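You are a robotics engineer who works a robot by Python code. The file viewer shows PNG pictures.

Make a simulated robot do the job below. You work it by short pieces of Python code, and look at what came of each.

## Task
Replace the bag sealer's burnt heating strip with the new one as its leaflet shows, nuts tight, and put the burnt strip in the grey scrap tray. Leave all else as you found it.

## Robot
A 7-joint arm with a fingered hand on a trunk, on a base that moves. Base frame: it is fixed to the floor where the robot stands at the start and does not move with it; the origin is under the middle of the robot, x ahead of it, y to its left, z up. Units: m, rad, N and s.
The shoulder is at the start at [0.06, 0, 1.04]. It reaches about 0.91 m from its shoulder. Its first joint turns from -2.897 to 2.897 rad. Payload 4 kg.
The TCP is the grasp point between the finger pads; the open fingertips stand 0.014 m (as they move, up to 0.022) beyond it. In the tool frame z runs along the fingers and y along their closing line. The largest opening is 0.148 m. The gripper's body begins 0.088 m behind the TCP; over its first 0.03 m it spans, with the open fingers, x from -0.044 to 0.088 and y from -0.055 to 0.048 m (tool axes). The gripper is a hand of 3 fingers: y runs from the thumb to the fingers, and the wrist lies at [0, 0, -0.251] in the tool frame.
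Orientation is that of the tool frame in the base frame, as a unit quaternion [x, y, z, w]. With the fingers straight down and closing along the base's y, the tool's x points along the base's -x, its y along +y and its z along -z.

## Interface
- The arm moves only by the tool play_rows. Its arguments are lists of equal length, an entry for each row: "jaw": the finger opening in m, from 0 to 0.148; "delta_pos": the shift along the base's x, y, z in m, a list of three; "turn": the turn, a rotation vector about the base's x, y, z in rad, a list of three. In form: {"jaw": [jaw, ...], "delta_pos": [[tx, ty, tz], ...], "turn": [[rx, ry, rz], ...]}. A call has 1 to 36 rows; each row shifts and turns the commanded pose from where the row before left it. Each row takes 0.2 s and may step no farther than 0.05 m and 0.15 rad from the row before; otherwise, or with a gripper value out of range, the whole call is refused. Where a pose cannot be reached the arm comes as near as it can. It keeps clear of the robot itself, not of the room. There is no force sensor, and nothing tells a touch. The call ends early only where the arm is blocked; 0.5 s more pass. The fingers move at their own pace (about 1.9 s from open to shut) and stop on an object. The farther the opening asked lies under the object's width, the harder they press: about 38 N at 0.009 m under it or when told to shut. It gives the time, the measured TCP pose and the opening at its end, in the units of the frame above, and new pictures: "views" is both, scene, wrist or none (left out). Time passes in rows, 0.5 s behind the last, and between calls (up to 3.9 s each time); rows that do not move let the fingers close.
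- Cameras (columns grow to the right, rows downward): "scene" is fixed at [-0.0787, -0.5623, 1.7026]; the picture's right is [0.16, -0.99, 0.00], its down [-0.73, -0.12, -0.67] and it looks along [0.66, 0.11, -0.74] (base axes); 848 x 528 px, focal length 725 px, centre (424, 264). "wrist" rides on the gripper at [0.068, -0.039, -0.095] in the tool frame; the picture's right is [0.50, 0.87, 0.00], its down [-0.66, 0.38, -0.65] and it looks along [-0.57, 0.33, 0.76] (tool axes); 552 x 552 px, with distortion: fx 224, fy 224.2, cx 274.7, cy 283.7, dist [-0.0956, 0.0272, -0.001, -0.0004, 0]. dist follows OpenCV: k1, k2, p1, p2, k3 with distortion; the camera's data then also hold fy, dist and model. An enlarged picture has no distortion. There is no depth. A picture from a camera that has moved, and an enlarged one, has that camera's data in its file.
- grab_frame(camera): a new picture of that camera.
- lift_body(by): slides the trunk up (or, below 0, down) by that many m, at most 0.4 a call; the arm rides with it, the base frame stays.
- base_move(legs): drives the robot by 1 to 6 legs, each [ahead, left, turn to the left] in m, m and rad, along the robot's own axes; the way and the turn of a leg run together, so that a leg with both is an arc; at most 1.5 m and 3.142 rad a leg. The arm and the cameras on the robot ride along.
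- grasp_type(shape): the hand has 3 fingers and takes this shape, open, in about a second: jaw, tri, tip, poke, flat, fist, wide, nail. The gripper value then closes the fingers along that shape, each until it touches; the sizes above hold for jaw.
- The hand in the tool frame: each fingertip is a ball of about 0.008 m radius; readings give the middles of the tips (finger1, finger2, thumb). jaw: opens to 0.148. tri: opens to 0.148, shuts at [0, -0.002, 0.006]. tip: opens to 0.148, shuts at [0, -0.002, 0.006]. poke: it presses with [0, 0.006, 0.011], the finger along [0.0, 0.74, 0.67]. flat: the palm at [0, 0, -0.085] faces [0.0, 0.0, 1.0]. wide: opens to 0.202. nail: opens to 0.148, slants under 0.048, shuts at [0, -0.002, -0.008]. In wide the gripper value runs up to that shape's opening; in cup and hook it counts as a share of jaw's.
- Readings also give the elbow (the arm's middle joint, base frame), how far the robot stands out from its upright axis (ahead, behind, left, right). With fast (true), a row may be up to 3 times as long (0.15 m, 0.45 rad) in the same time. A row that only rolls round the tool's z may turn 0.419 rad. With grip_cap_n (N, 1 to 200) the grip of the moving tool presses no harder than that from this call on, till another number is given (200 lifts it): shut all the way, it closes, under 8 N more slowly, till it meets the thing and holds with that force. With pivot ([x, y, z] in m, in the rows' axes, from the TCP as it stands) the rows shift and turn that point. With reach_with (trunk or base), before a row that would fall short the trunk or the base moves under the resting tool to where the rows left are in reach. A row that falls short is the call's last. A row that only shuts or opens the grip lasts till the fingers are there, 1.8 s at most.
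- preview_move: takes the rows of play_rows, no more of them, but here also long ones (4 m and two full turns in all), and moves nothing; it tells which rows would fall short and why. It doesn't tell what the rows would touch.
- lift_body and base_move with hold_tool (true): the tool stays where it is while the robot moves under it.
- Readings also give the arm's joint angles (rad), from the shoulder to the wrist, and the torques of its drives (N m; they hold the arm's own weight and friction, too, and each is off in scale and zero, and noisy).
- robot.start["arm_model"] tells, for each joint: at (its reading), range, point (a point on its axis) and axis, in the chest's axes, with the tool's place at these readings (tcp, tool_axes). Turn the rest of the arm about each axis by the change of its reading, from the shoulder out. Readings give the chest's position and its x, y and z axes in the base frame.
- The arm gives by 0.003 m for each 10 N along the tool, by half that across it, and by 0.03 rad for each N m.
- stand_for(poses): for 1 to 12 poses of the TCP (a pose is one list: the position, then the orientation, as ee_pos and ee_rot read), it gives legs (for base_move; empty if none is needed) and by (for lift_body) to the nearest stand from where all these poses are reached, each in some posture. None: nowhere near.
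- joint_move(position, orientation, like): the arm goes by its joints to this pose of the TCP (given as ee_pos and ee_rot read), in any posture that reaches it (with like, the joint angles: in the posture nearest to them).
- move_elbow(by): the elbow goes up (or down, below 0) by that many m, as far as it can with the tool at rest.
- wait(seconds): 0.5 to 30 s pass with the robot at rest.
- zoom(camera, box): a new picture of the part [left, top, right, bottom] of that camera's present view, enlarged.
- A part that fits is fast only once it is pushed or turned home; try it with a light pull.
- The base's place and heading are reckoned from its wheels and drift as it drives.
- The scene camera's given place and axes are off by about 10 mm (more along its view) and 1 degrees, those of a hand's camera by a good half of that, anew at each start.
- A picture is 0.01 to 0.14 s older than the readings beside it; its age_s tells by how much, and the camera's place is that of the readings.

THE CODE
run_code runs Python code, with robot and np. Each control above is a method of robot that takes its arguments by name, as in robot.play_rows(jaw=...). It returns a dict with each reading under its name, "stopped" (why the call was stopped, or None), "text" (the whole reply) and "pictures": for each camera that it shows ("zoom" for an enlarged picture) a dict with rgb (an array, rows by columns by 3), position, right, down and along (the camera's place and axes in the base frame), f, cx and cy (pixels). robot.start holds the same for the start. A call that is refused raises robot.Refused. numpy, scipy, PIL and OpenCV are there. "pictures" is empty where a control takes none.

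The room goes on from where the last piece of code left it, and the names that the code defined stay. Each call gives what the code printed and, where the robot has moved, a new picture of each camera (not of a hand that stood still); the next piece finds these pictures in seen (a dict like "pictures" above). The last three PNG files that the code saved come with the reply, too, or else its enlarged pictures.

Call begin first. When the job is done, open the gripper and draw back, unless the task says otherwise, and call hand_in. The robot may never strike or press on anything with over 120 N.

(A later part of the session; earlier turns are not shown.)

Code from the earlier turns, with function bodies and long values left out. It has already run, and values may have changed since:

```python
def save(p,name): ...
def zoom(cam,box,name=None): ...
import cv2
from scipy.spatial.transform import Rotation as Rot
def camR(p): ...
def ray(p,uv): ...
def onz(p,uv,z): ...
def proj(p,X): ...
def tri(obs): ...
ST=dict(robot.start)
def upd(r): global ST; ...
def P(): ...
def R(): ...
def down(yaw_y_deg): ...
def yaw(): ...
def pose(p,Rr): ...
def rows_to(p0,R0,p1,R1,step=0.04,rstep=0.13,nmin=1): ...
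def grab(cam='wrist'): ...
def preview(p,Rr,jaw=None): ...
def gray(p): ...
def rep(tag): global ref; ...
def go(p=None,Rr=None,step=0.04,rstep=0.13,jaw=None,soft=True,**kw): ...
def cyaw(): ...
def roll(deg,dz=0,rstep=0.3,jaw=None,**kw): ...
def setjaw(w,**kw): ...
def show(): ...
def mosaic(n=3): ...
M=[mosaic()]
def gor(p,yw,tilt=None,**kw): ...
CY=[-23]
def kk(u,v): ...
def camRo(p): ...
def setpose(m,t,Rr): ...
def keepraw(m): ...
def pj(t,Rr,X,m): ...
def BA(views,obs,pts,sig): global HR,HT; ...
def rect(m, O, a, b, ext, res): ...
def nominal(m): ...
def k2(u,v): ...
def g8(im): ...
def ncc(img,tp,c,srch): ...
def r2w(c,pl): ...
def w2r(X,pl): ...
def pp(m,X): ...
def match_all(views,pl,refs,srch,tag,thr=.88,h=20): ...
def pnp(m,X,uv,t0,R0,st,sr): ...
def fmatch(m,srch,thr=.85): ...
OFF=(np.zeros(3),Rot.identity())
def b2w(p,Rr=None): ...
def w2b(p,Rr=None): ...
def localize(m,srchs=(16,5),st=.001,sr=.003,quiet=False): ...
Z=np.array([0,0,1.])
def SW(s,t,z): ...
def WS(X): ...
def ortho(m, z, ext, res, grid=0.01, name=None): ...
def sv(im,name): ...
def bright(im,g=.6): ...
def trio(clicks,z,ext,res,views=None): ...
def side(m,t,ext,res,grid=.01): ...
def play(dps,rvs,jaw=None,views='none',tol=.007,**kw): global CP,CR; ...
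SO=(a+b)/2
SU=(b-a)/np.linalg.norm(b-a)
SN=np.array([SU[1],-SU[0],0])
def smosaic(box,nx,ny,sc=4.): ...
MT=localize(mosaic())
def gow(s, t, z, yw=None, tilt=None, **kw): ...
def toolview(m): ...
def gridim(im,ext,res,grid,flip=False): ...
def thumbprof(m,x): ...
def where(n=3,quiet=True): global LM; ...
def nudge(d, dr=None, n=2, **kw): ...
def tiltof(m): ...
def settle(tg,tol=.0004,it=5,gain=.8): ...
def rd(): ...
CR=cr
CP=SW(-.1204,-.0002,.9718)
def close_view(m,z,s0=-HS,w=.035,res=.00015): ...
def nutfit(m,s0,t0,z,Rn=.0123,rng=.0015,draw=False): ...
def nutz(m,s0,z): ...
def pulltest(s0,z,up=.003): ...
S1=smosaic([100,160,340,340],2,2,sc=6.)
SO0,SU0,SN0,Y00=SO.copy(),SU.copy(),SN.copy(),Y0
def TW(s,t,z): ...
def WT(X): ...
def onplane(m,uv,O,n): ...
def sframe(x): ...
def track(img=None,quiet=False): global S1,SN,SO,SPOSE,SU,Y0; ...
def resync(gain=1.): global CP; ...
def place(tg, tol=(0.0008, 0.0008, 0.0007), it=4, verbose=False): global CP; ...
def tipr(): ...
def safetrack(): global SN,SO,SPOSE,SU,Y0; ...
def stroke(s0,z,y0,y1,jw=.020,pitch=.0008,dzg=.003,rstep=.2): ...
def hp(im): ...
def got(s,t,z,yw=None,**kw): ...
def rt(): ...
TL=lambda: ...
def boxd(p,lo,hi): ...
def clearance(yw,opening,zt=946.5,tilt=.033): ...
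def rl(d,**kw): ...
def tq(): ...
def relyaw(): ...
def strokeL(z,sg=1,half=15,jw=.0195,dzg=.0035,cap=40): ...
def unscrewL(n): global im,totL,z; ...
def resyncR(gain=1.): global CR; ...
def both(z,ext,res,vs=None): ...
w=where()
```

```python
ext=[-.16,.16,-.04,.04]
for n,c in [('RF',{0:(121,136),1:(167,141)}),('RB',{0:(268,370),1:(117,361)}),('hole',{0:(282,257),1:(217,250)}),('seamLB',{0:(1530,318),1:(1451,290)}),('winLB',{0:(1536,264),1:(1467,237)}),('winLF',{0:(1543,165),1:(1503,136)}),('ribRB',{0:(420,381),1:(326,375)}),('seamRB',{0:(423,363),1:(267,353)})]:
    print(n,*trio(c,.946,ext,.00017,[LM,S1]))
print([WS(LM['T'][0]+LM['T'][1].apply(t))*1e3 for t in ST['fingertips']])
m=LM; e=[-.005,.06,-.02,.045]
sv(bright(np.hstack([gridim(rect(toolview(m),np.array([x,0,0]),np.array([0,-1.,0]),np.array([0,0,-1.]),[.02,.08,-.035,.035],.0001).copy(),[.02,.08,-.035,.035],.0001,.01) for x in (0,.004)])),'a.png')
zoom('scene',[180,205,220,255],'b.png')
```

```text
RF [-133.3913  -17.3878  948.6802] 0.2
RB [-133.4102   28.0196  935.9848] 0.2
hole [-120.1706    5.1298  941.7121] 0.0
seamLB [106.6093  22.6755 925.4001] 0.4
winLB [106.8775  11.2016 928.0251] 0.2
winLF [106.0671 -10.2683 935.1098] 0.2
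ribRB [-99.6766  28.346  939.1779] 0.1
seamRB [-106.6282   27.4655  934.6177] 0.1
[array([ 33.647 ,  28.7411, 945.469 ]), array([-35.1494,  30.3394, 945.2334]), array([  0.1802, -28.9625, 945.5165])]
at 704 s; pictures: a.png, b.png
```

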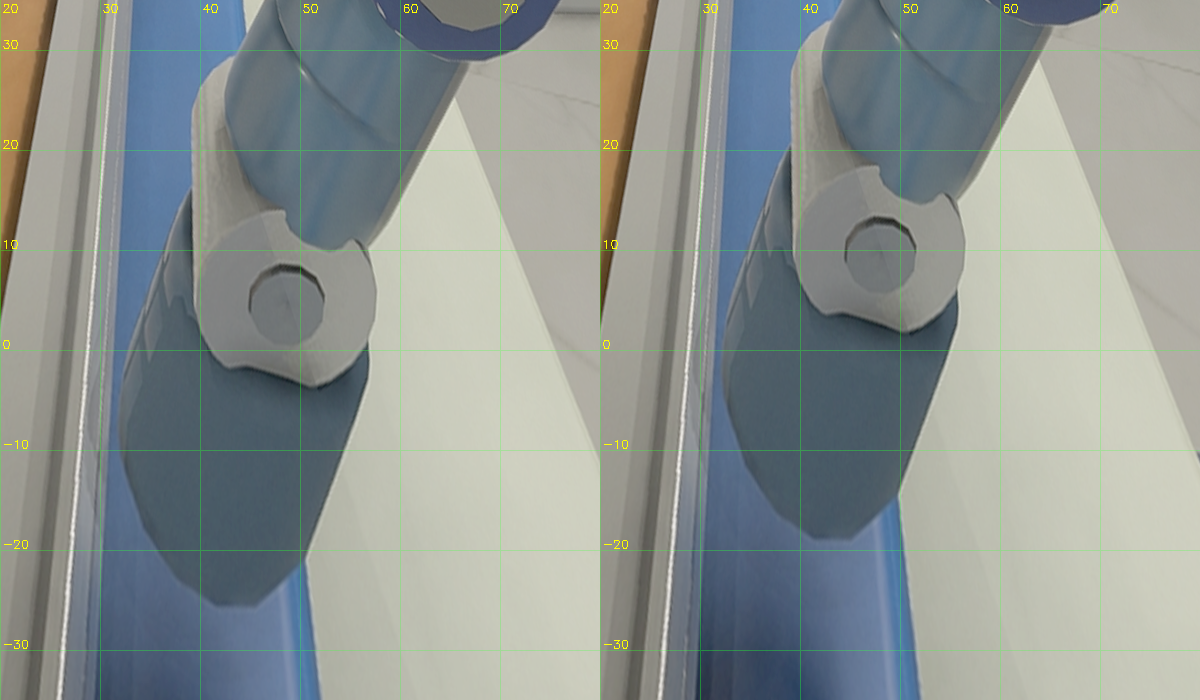

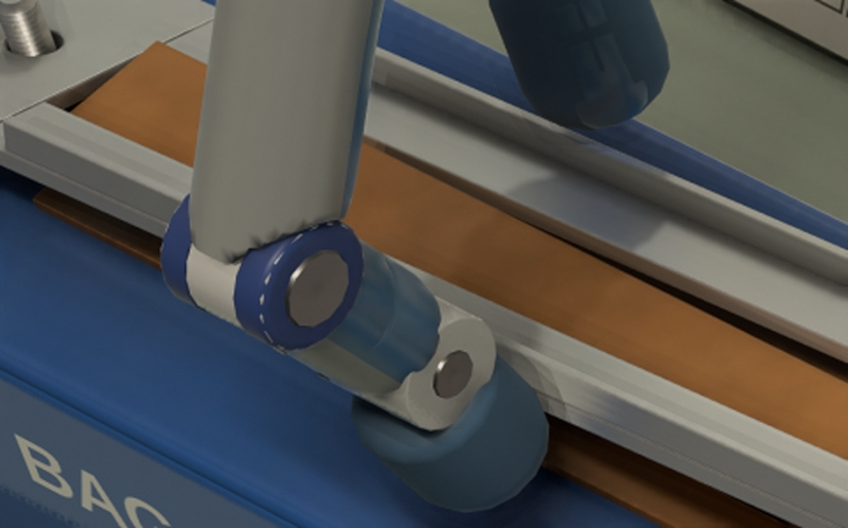

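```python
setjaw(.078); nudge([0,0,.04],n=8); w=where(); resync(.7); resyncR(.7)
gow(0,-.005,1.0,-180); w=where(quiet=False); track(); show()
sv(both(.937,[-.16,.16,-.04,.04],.00017),'a.png')
SB=smosaic([390,260,510,360],1,1,sc=6.)
eb=[-.40,-.24,.03,.17]
_s=(SO,SU,SN); SO,SU,SN=SO0,SU0,SN0
sv(bright(np.hstack([ortho(v,.91,eb,.00026) for v in (SB,MT,M[14])])),'b.png')
SO,SU,SN=_s
```

```text
loc n 16 med 0.15 sd mm [0.2166 0.2137 0.1788] TCP [ 0.5873 -0.1677  0.9999] -cmd mm [-0.9444  1.0024 -0.0578] rot [-0.0024 -0.0016  0.005 ]
sealer ds 1.99 dt 3.11 mm, 0.92 deg; n 20, med px 0.11
t 710.7 pos [ 0.5874 -0.168   0.9995] err mm [-0.8445  0.7135 -0.5   ] rerr [-0.0017 -0.0011  0.006 ] yaw 156.8 w 0.0782 q [-1.649, 1.363, -1.813, 2.084, 1.271, 1.672, 2.662]
at 711 s; pictures: scene, wrist, a.png, b.png
```

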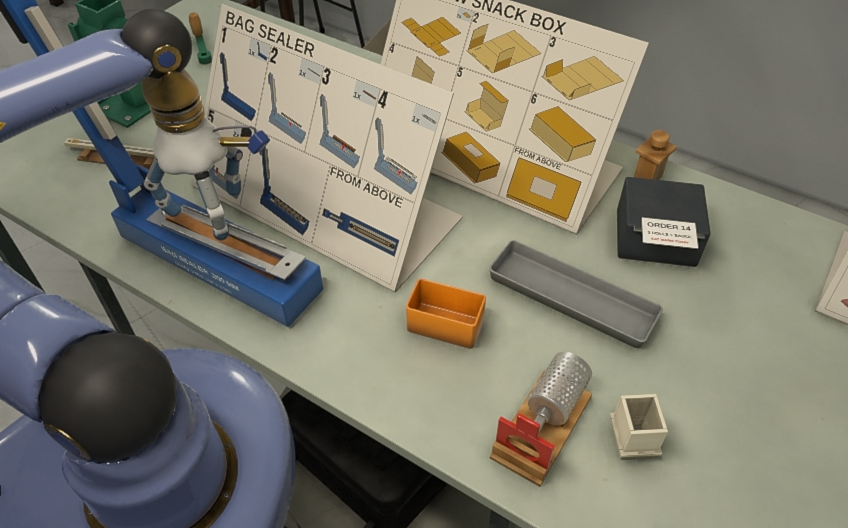

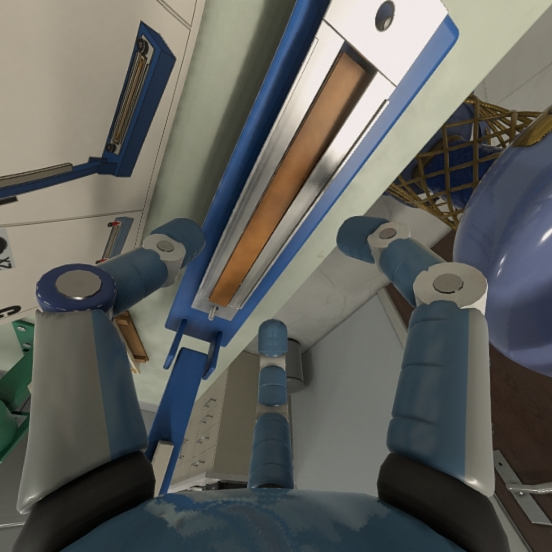

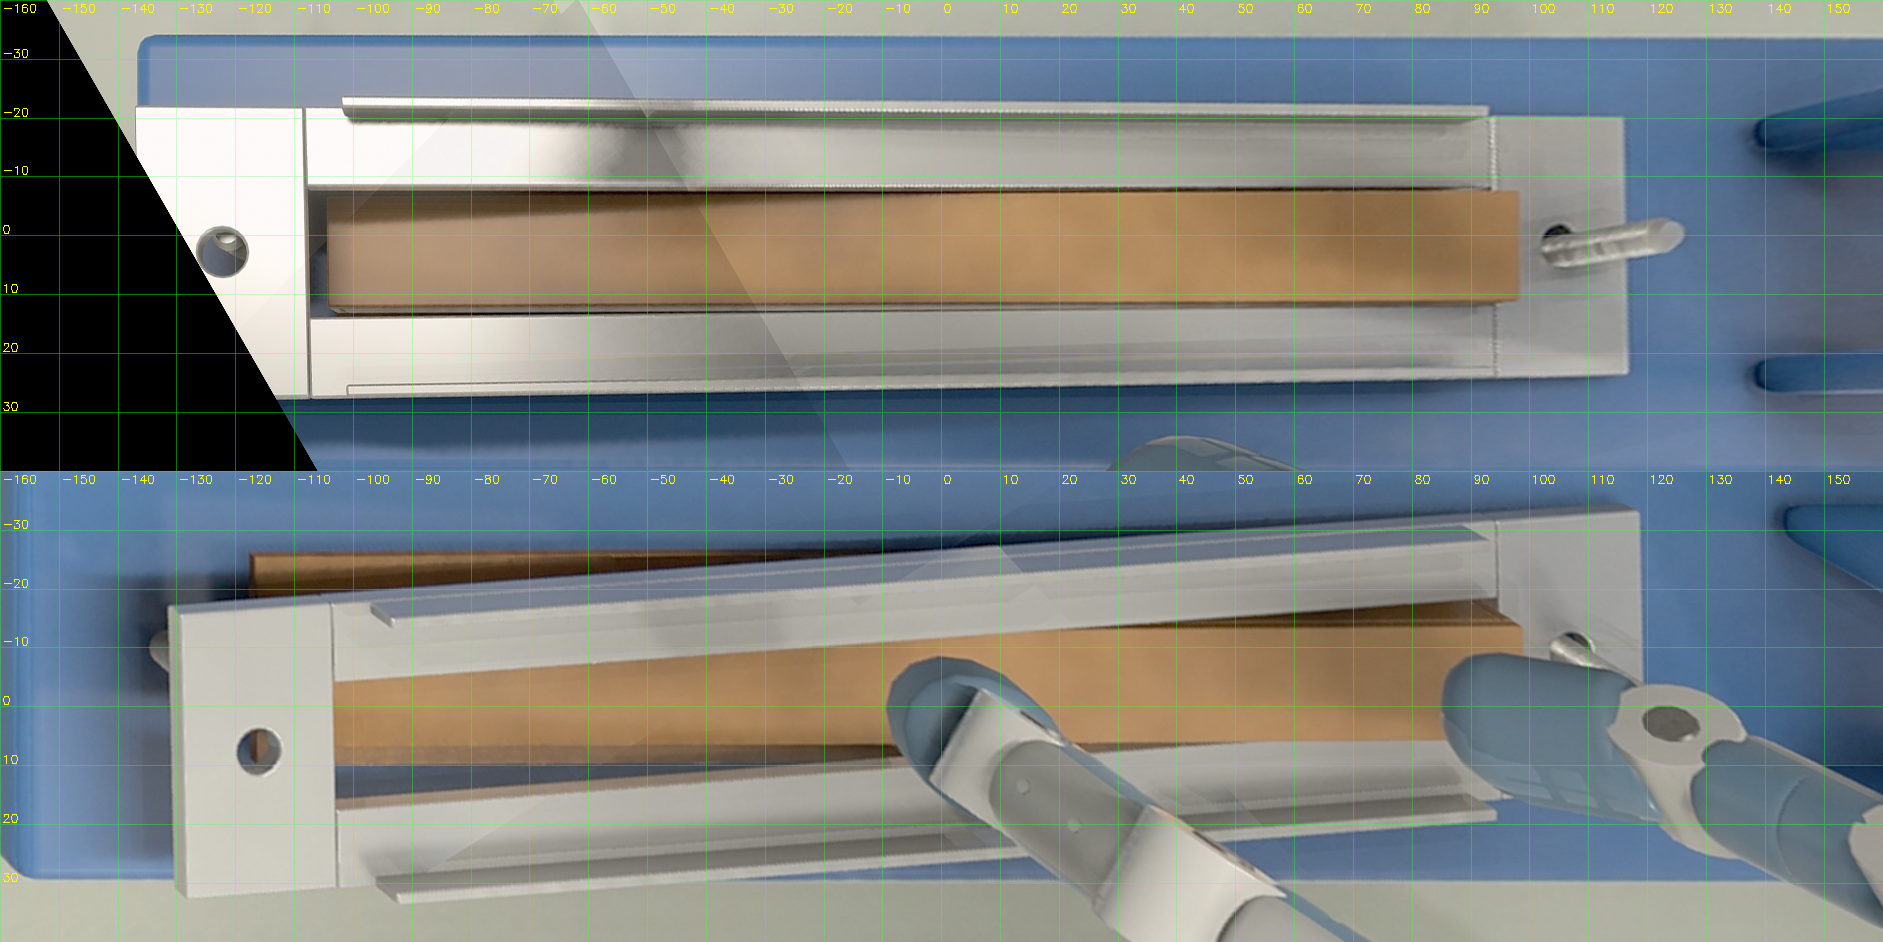

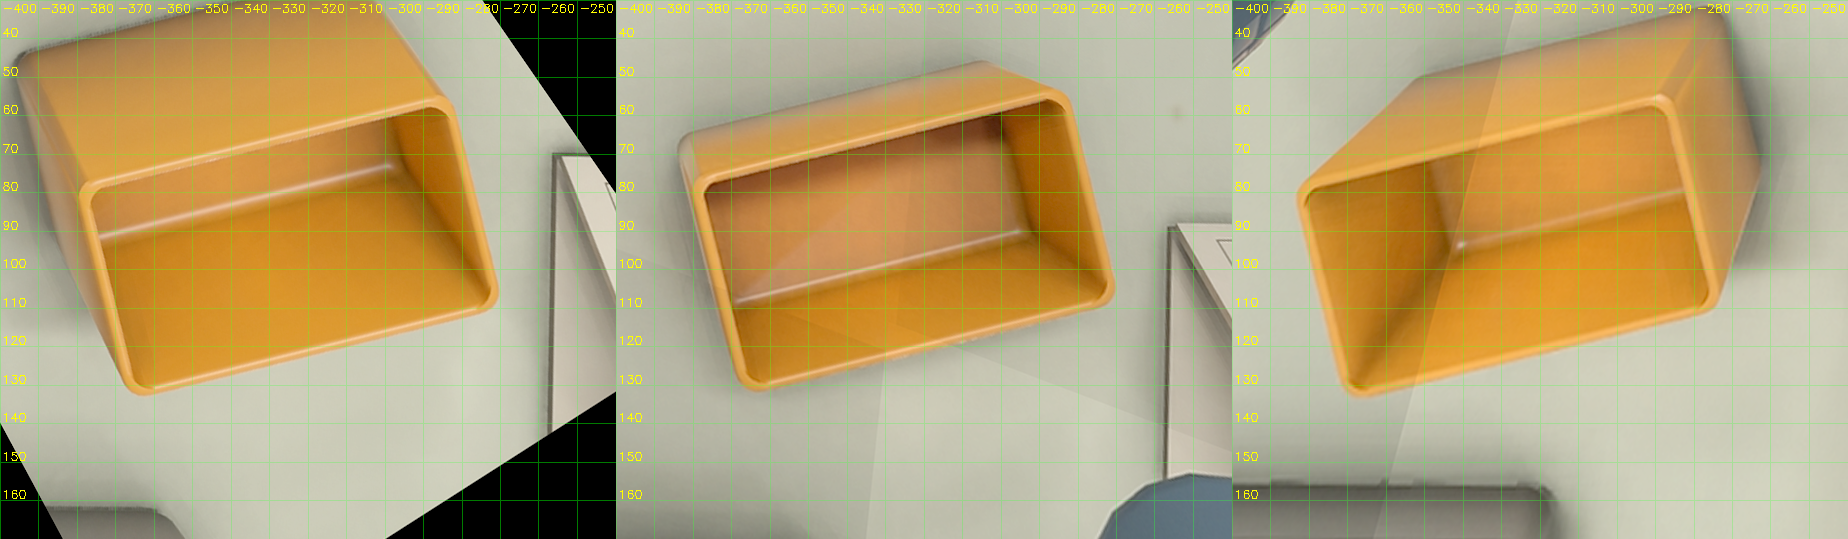

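```python
def rigid(A,B):
    A=np.array(A,float);B=np.array(B,float); r_,_=Rot.align_vectors(B-B.mean(0),A-A.mean(0)); t=B.mean(0)-r_.apply(A.mean(0))
    return t,r_,np.linalg.norm(r_.apply(A)+t-B,axis=1)
A=[];B=[]
for n,c,mod in [('hole',{0:(223,251),1:(259,281)},(-120.6,0,0)),('RF',{0:(136,106),1:(181,143)},(-134,-24,0)),('seamRF',{0:(304,108),1:(331,133)},(-106.8,-24,0)),('seamRB',{0:(311,397),1:(338,416)},(-106.8,24,0)),('LF',{0:(1623,118),1:(1639,42)},(134,-24,0)),('seamLF',{0:(1493,117),1:(1496,52)},(106.8,-24,0))]:
    X,e=trio(c,.937,ext,.00017,[LM,S1]); print(n,X,e); A.append(mod);B.append(X)
ft,fr,e=rigid(A,B); print(ft,np.degrees(fr.as_rotvec()),e)
print('left hole',fr.apply([120.6,0,0])+ft)
```

```text
hole [-120.0869    3.8987  943.0848] 0.1
RF [-133.8507  -19.6652  943.8334] 0.1
seamRF [-107.0841  -20.0868  941.6842] 0.1
seamRB [-105.9416   27.6051  941.8104] 0.0
LF [133.0128 -24.7103 922.6373] 0.0
seamLF [106.3578 -24.1427 924.8096] 0.2
[  0.0675   1.7828 933.3514] [ 0.2537  4.5421 -1.0666] [0.2125 0.1273 0.3031 0.168  0.1632 0.2971]
left hole [120.2679  -0.4387 923.7966]
at 711 s; pictures: none, as the robot has not moved
```

```python
def Wv(v): return v[0]*SU+v[1]*SN+v[2]*Z
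def axesW(fr): return [Wv(fr.apply(e)) for e in np.eye(3)]
def toolR(ax):
    # tool x along the part's x, tool y along its y, z down
    return Rot.from_matrix(np.array([ax[0],ax[1],-ax[2]]).T)
def goW(p,Rw,**kw):
    pb,Rb=w2b(p,Rw); r=go(pb,Rb,**kw); d=cyaw()-CY[0]; CY[0]+=(d+180)%360-180; return r
def nudgeW(dp,rv=np.zeros(3),n=2,**kw):
    n=max(n,int(np.ceil(np.linalg.norm(dp)/.004))); return play([OFF[1].inv().apply(dp)/n]*n,[OFF[1].inv().apply(rv)/n]*n,**kw)
def placeW(p,Rw,tol=.0006,rtol=.003,it=4,gain=.75,verbose=True):
    for i in range(it):
        where(); e=p-LM['T'][0]; er=(Rw*LM['T'][1].inv()).as_rotvec()
        if verbose: print('  err mm',np.round(np.array([e@SU,e@SN,e[2]])*1e3,2),'rot mrad',np.round(np.array([er@SU,er@SN,er[2]])*1e3,1))
        if (np.abs(e).max()<tol and np.abs(er).max()<rtol) or i==it-1: break
        nudgeW(e*gain,er*gain*(np.abs(er).max()>=rtol))
gow(0,0,1.0,0); where(); resync(.7); resyncR(.7)
ax=axesW(fr); RG=toolR(ax); PG=SW(*(ft*1e-3))+.0105*ax[1]+.0055*ax[2]
goW(PG+.025*ax[2],RG,step=.015); placeW(PG+.025*ax[2],RG,it=3)
goW(PG+.002*ax[2],RG,step=.005); placeW(PG,RG,it=3); print(ST['joint torques'],ST['fingertips'])
zoom('scene',[140,160,310,300],'a.png')
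```

```text
err mm [ 0.44 -1.01  0.84] rot mrad [ 0.9 -0.5 -0.9]
  err mm [ 0.8   0.13 -0.18] rot mrad [ 1.3 -0.8 -0.6]
  err mm [-0.29  0.81  0.01] rot mrad [ 1.6 -0.6 -0.9]
  err mm [ 1.08 -0.35 -2.11] rot mrad [ 1.3 -0.7 -1.3]
  err mm [-0.7   0.63  0.4 ] rot mrad [ 1.5 -0.6 -1.1]
  err mm [-0.72  0.64  0.42] rot mrad [ 1.3 -0.8 -1. ]
[-0.52, -12.79, -6.49, -2.89, -0.16, 0.0, -0.05] [[0.041, 0.0231, 0.0056], [-0.0406, 0.0241, 0.0064], [0.0002, -0.0472, 0.0054]]
at 719 s; pictures: scene, wrist, a.png
```

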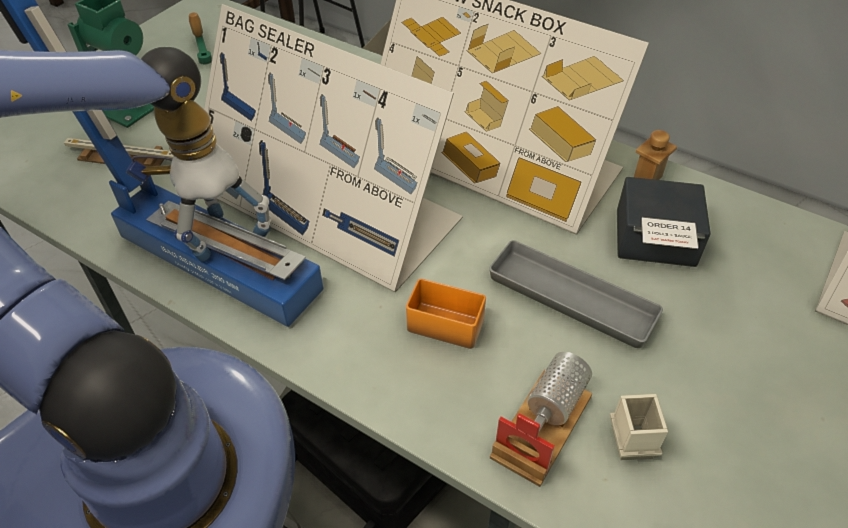

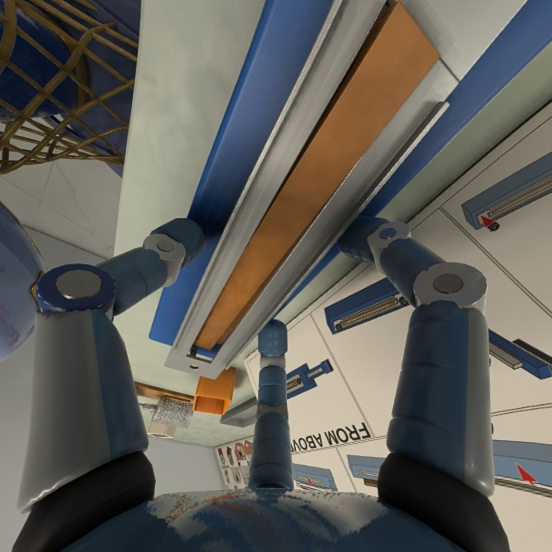

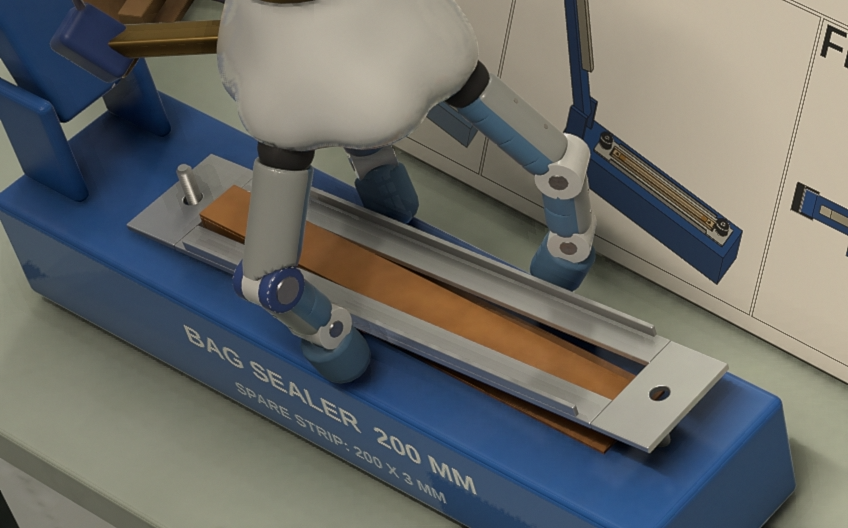

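```python
setjaw(.059,grip_cap_n=7); play([[0,0,0]]*3,[[0,0,0]]*3); w=where(); print(w*1e3,ST['grip_width'],ST['fingertips'],ST['joint torques']); mG=LM
zoom('scene',[140,160,310,300],'b.png')
nudge([0,0,.003],n=4); w=where(); print(w*1e3,ST['grip_width'],ST['fingertips'],ST['joint torques']); track(quiet=True)
sv(both(.937,[-.16,.16,-.04,.04],.00017),'a.png')
```

```text
[  1.4099  11.7445 938.3789] 0.0606 [[0.0305, 0.0184, 0.0062], [-0.0312, 0.0188, 0.0051], [-0.0004, -0.0394, 0.0065]] [-0.81, -12.7, -6.32, -2.89, -0.16, 0.07, -0.04]
[  1.2911  12.1674 941.5029] 0.0617 [[0.0302, 0.0181, 0.0049], [-0.0307, 0.0178, 0.0049], [-0.0005, -0.0408, 0.006]] [-0.24, -13.06, -6.78, -3.24, -0.24, 0.06, -0.11]
at 722 s; pictures: scene, wrist, b.png, a.png
```

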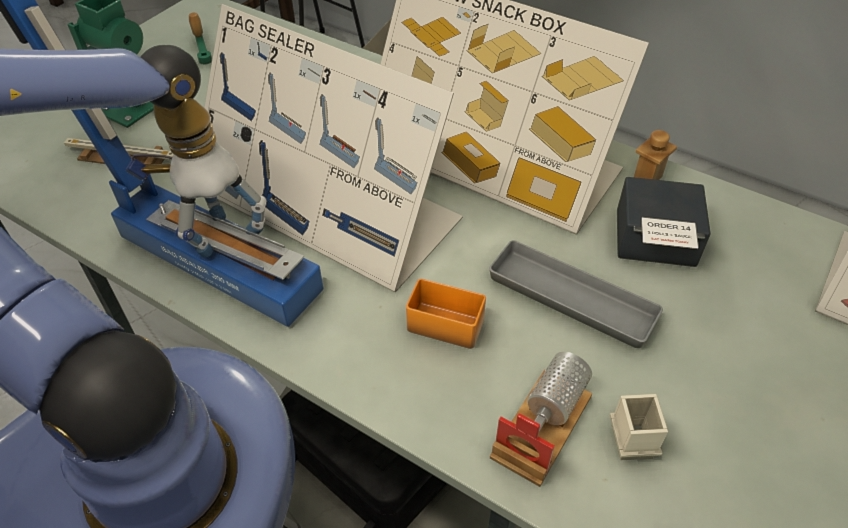

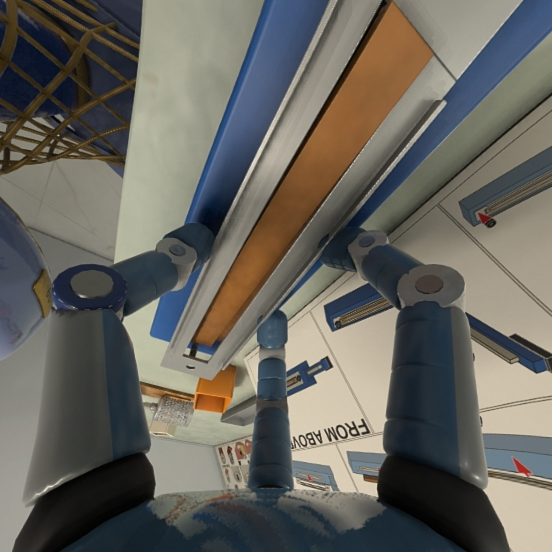

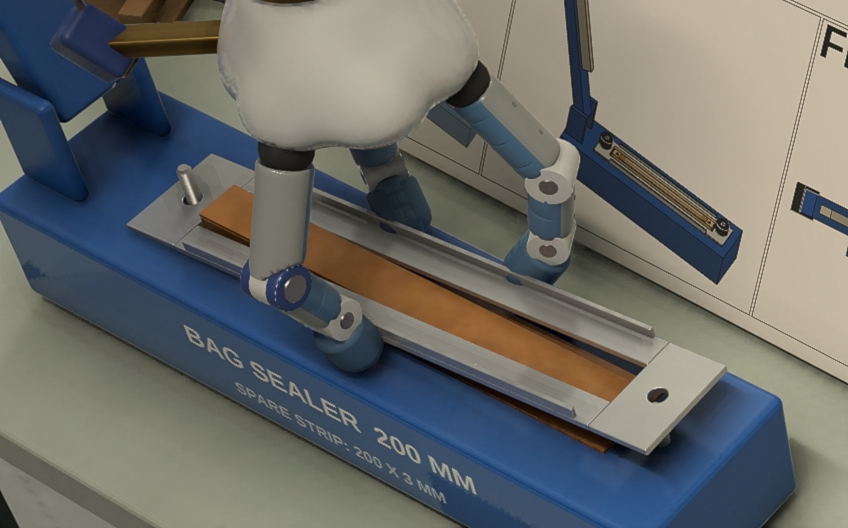

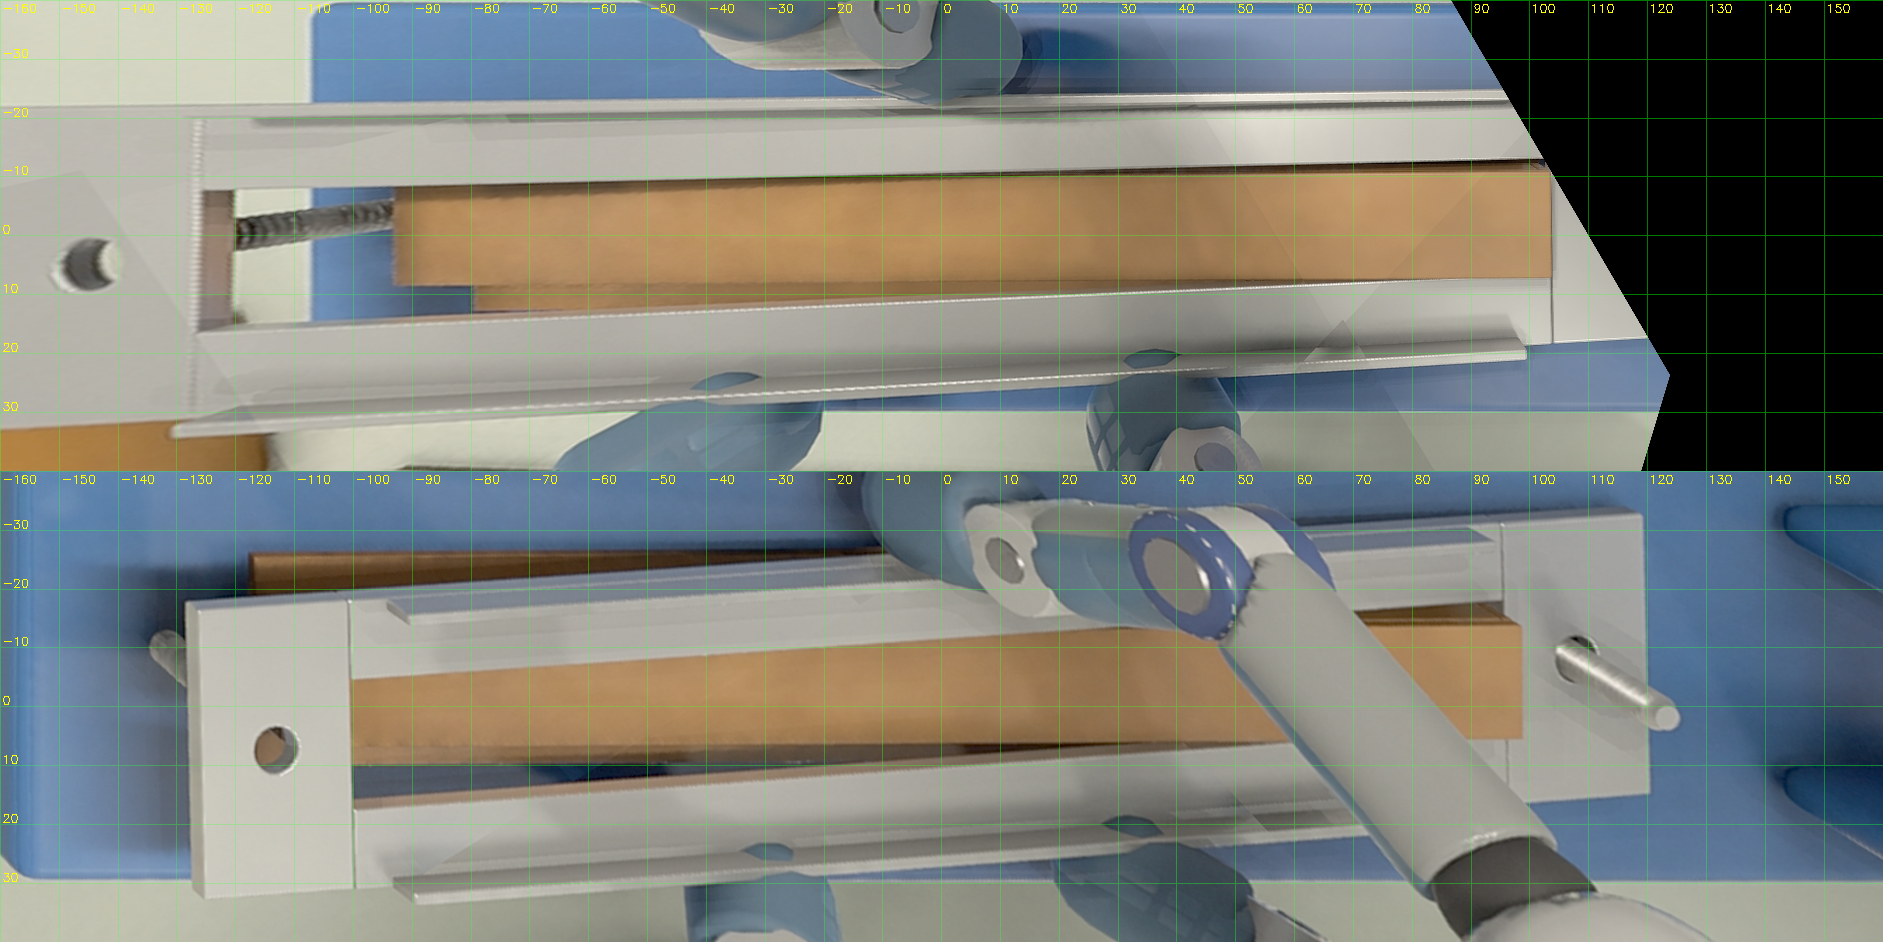

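```python
def aboutW(piv,rv,dp=np.zeros(3),n=6):
    # turn about a world point, and shift
    p=LM['T'][0]; d=Rot.from_rotvec(rv).apply(p-piv)+piv-p+dp
    return nudgeW(d,rv,n=n)
# raising the +s end: turn about SN by a positive angle moves +SU toward +Z ?
print(np.cross(SN,SU))
aboutW(SW(-.12,0,.946),SN*np.radians(2.5),.0011*SN-.0003*SU,n=8); w=where(); print(w*1e3,ST['grip_width'],ST['fingertips'],ST['joint torques']); track(quiet=True)
sv(both(.94,[-.16,.16,-.04,.04],.00017),'a.png')
```

```text
[-0.  0.  1.]
[  0.2613  14.9089 947.6974] 0.0621 [[0.0302, 0.0181, 0.0049], [-0.0307, 0.0178, 0.0049], [-0.0005, -0.0408, 0.006]] [-0.65, -11.94, -6.55, -3.33, -0.17, -0.1, -0.02]
at 724 s; pictures: scene, wrist, a.png
```

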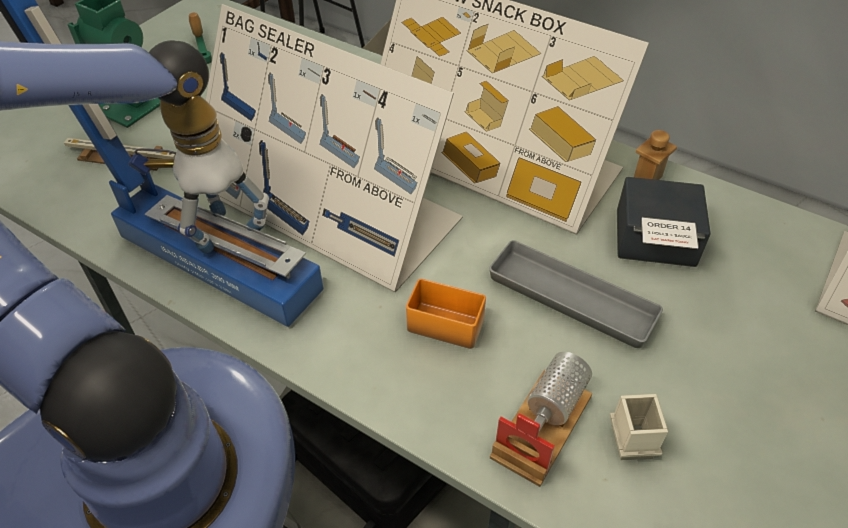

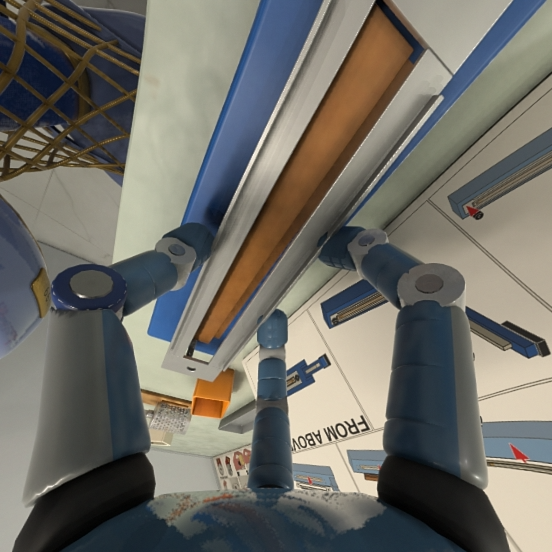

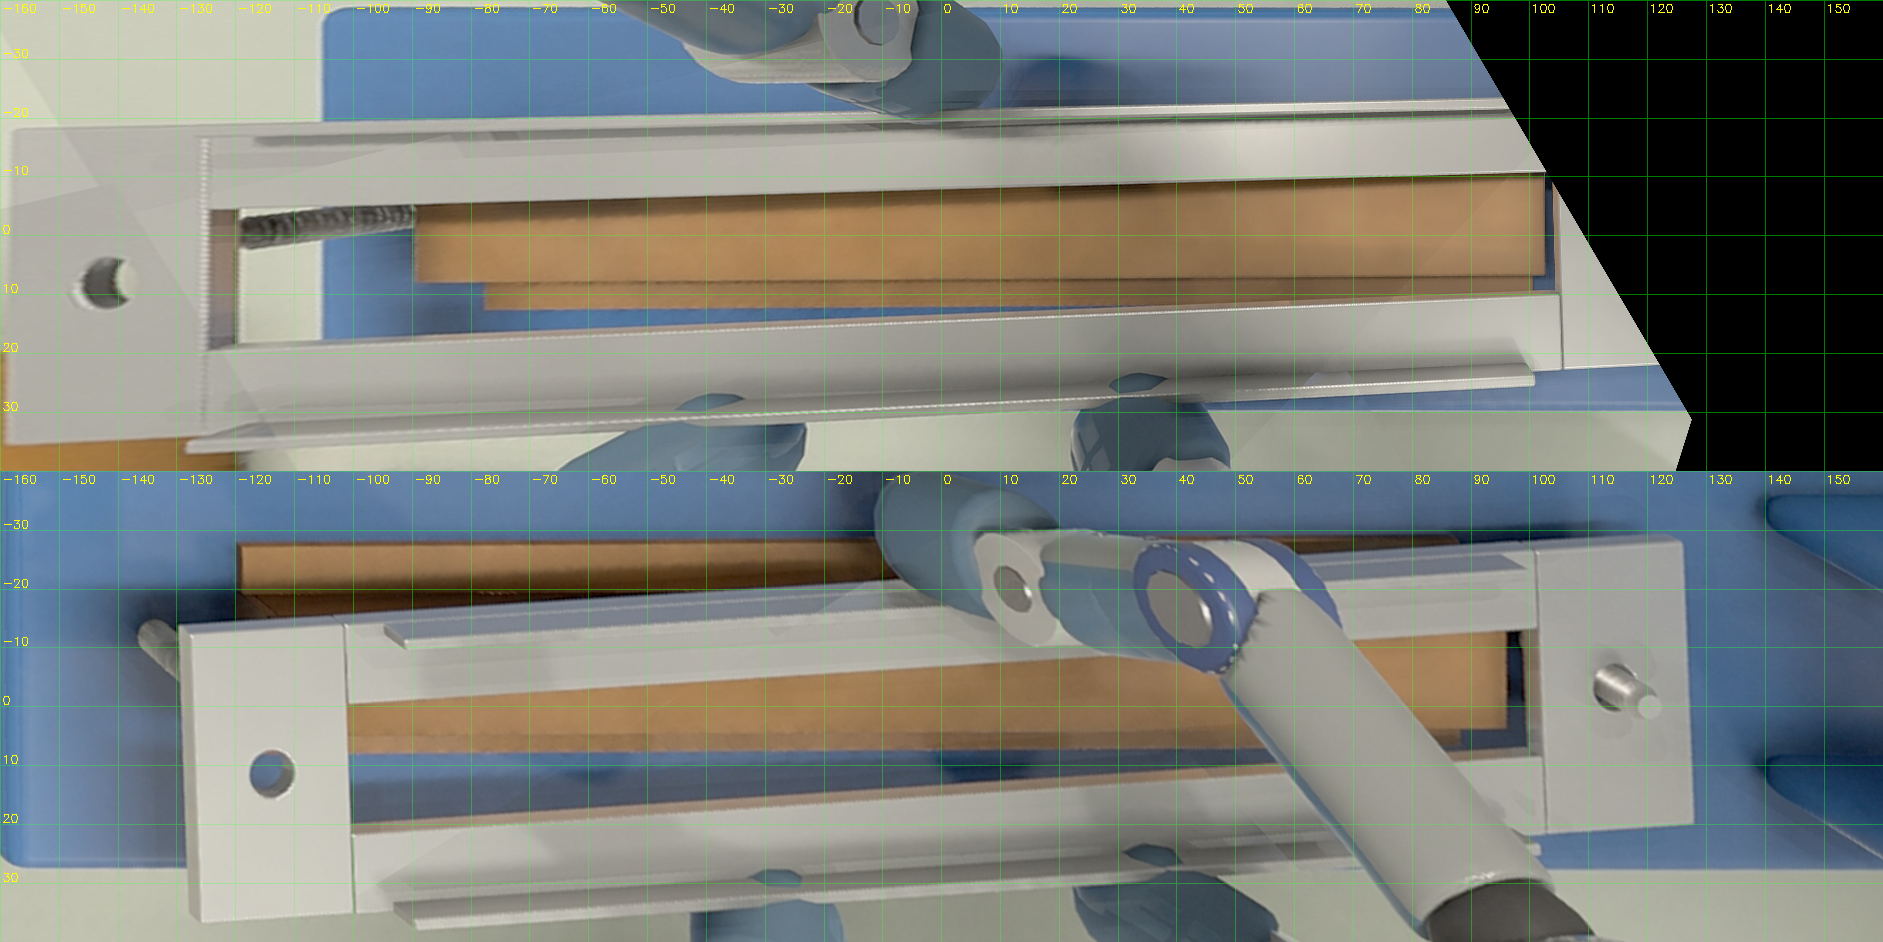

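```python
aboutW(SW(-.12,0,.95),SN*np.radians(2.0),-.0006*SN+.002*Z,n=8); w=where(); print(w*1e3,tiltof(LM),ST['grip_width'],ST['fingertips'])
zoom('scene',[140,160,310,300],'b.png')
nudge([0,0,.01],n=6); w=where(); print(w*1e3,ST['grip_width'],ST['fingertips']); track(quiet=True)
sv(both(.958,[-.16,.16,-.04,.04],.00017),'a.png')
```

```text
[ -0.1807  13.8754 954.1215] (array([-0.0017,  0.0016]), np.float64(1.1395190452350938)) 0.0619 [[0.0311, 0.0186, 0.0058], [-0.0307, 0.0178, 0.0049], [-0.0005, -0.0408, 0.006]]
[  0.7805  12.8356 964.1562] 0.0619 [[0.0311, 0.0186, 0.0058], [-0.0307, 0.0178, 0.0049], [-0.0005, -0.0408, 0.006]]
at 728 s; pictures: scene, wrist, b.png, a.png
```

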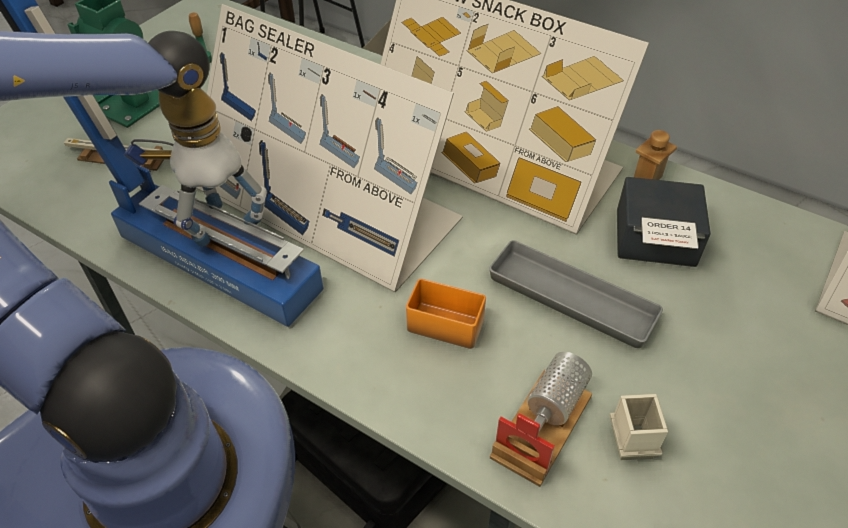

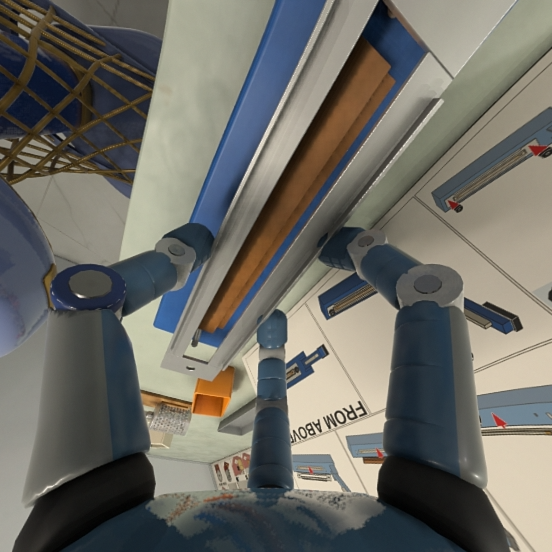

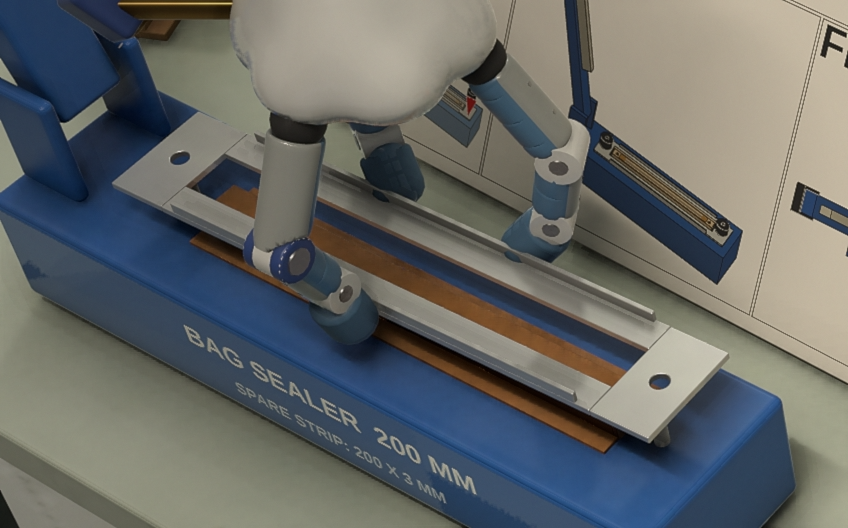

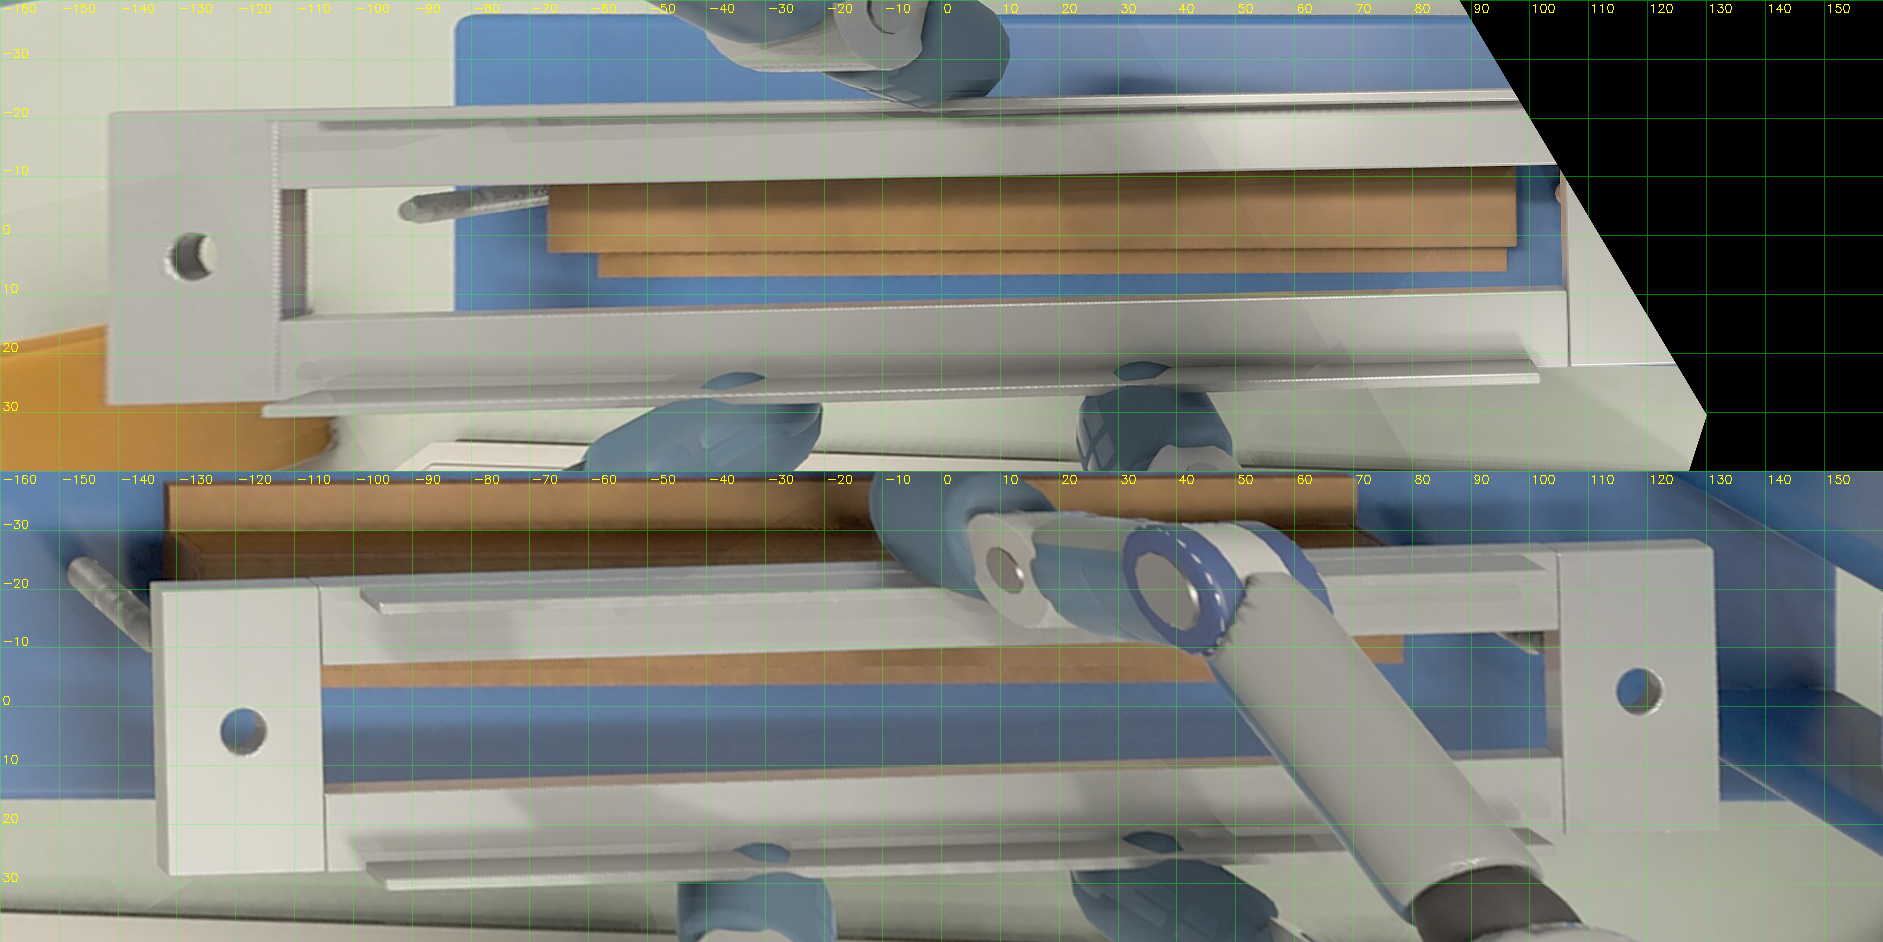

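```python
def partpose(items,z,ext,res,views):
    A=[];B=[]
    for c,mod in items:
        X,e=trio(c,z,ext,res,views); A.append(mod);B.append(X)
    t,r_,e=rigid(A,B); print('part centre',t,'rot deg',np.degrees(r_.as_rotvec()),'res',np.round(e,2))
    ax=axesW(r_); return SW(*(t*1e-3)),toolR(ax)
pF,RF=partpose([({0:(190,257),1:(243,260)},(-120.6,0,0)),({0:(109,114),1:(162,120)},(-134,-24,0)),({0:(107,404),1:(170,404)},(-134,24,0)),({0:(1570,365),1:(1565,363)},(106.8,24,0)),({0:(1567,291),1:(1562,286)},(106.8,10.8,0))],.958,ext,.00017,[LM,S1])
def inhand(p,Rw): t,Rt=LM['T']; return Rt.inv().apply(p-t),Rt.inv()*Rw
def handfor(p,Rw,ih): Rt=Rw*ih[1].inv(); return p-Rt.apply(ih[0]),Rt
IH=inhand(pF,RF); print(IH[0]*1e3,np.degrees(IH[1].as_rotvec()))
resync(.7); resyncR(.7)
def smooth(p,Rw,v=.012,wv=.06):
    # eased straight move in world axes
    pb,Rb=w2b(p,Rw); dp=pb-CP; rv=(Rb*CR.inv()).as_rotvec()
    n=int(max(3,np.ceil(1.57*np.linalg.norm(dp)/v),np.ceil(1.57*np.linalg.norm(rv)/wv)))
    f=np.diff(.5-.5*np.cos(np.linspace(0,np.pi,n+1)))
    r=play([dp*k for k in f],[rv*k for k in f]); d=cyaw()-CY[0]; CY[0]+=(d+180)%360-180; return r
def Rt_(yw): return down(Y00+yw)
smooth(*handfor(SW(-.01,0,1.0),Rt_(2),IH))
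smooth(*handfor(TW(-.36,.04,1.0),Rt_(0),IH),v=.022)
smooth(*handfor(TW(-.36,.06,.995),Rt_(-76.2),IH),wv=.1); show(); print(ST['grip_width'],ST['fingertips'])
```

```text
part centre [ -0.0424   0.5264 958.596 ] rot deg [ 0.7863  1.2001 -0.9276] res [0.32 0.27 0.27 0.33 0.23]
[ -0.5552 -12.3377   5.5279] [-0.6193 -1.104   0.2019]
t 739.2 pos [ 0.4914 -0.5357  1.0015] err mm [-1.8126  0.4029  1.0957] rerr [ 0.0014  0.0041 -0.0005] yaw -100.4 w 0.0603 q [-0.613, 0.998, -1.545, 1.988, 1.063, 1.339, 0.037]
0.0603 [[0.0288, 0.0178, 0.0049], [-0.029, 0.0173, 0.0049], [-0.0005, -0.0408, 0.006]]
at 739 s; pictures: scene, wrist
```

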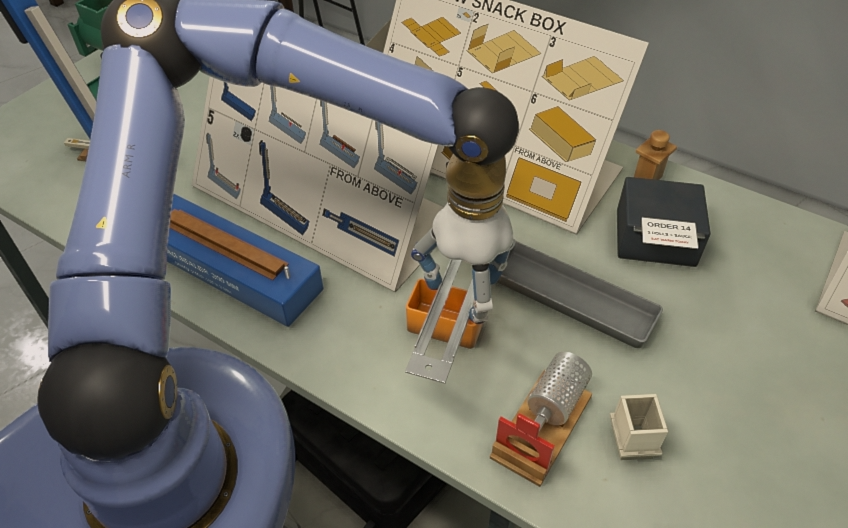

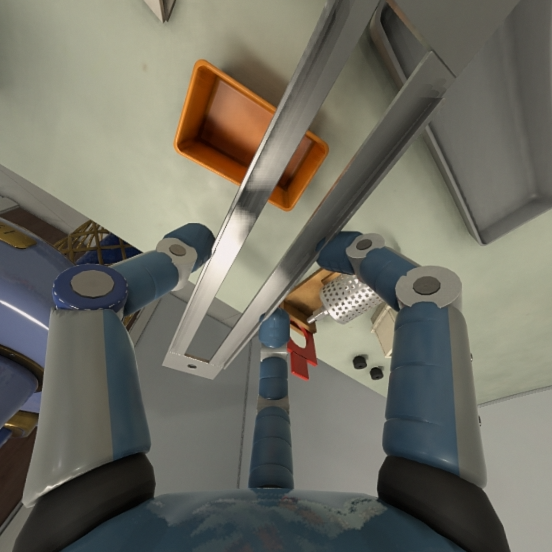

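```python
smooth(*handfor(TW(-.357,.1004,.96),Rt_(-76.2),IH)); smooth(*handfor(TW(-.357,.1004,.918),Rt_(-76.2),IH),v=.008); show(); print(ST['grip_width'],ST['fingertips'],ST['joint torques'])
mB=mosaic(); keepraw(mB); nominal(mB); SB=smosaic([380,200,540,400],1,2,sc=5.)
def torth(vs,z,e,res):
    global SO,SU,SN
    _s=(SO,SU,SN); SO,SU,SN=SO0,SU0,SN0
    try: return [ortho(v,z,e,res) for v in vs]
    finally: SO,SU,SN=_s
sv(bright(np.hstack(torth((mB,SB),.915,[-.44,-.26,-.05,.25],.00028))),'a.png')
```

```text
t 743.2 pos [ 0.5305 -0.5516  0.924 ] err mm [-0.7398 -1.5297  0.5957] rerr [ 0.0014  0.0041 -0.0005] yaw -100.4 w 0.0603 q [-0.524, 1.126, -1.356, 1.904, 1.216, 1.251, 0.068]
0.0603 [[0.0288, 0.0178, 0.0049], [-0.029, 0.0192, 0.0051], [-0.0005, -0.0408, 0.006]] [-0.48, -14.66, -7.46, -3.04, 0.0, 0.08, -0.07]
at 743 s; pictures: scene, wrist, a.png
```

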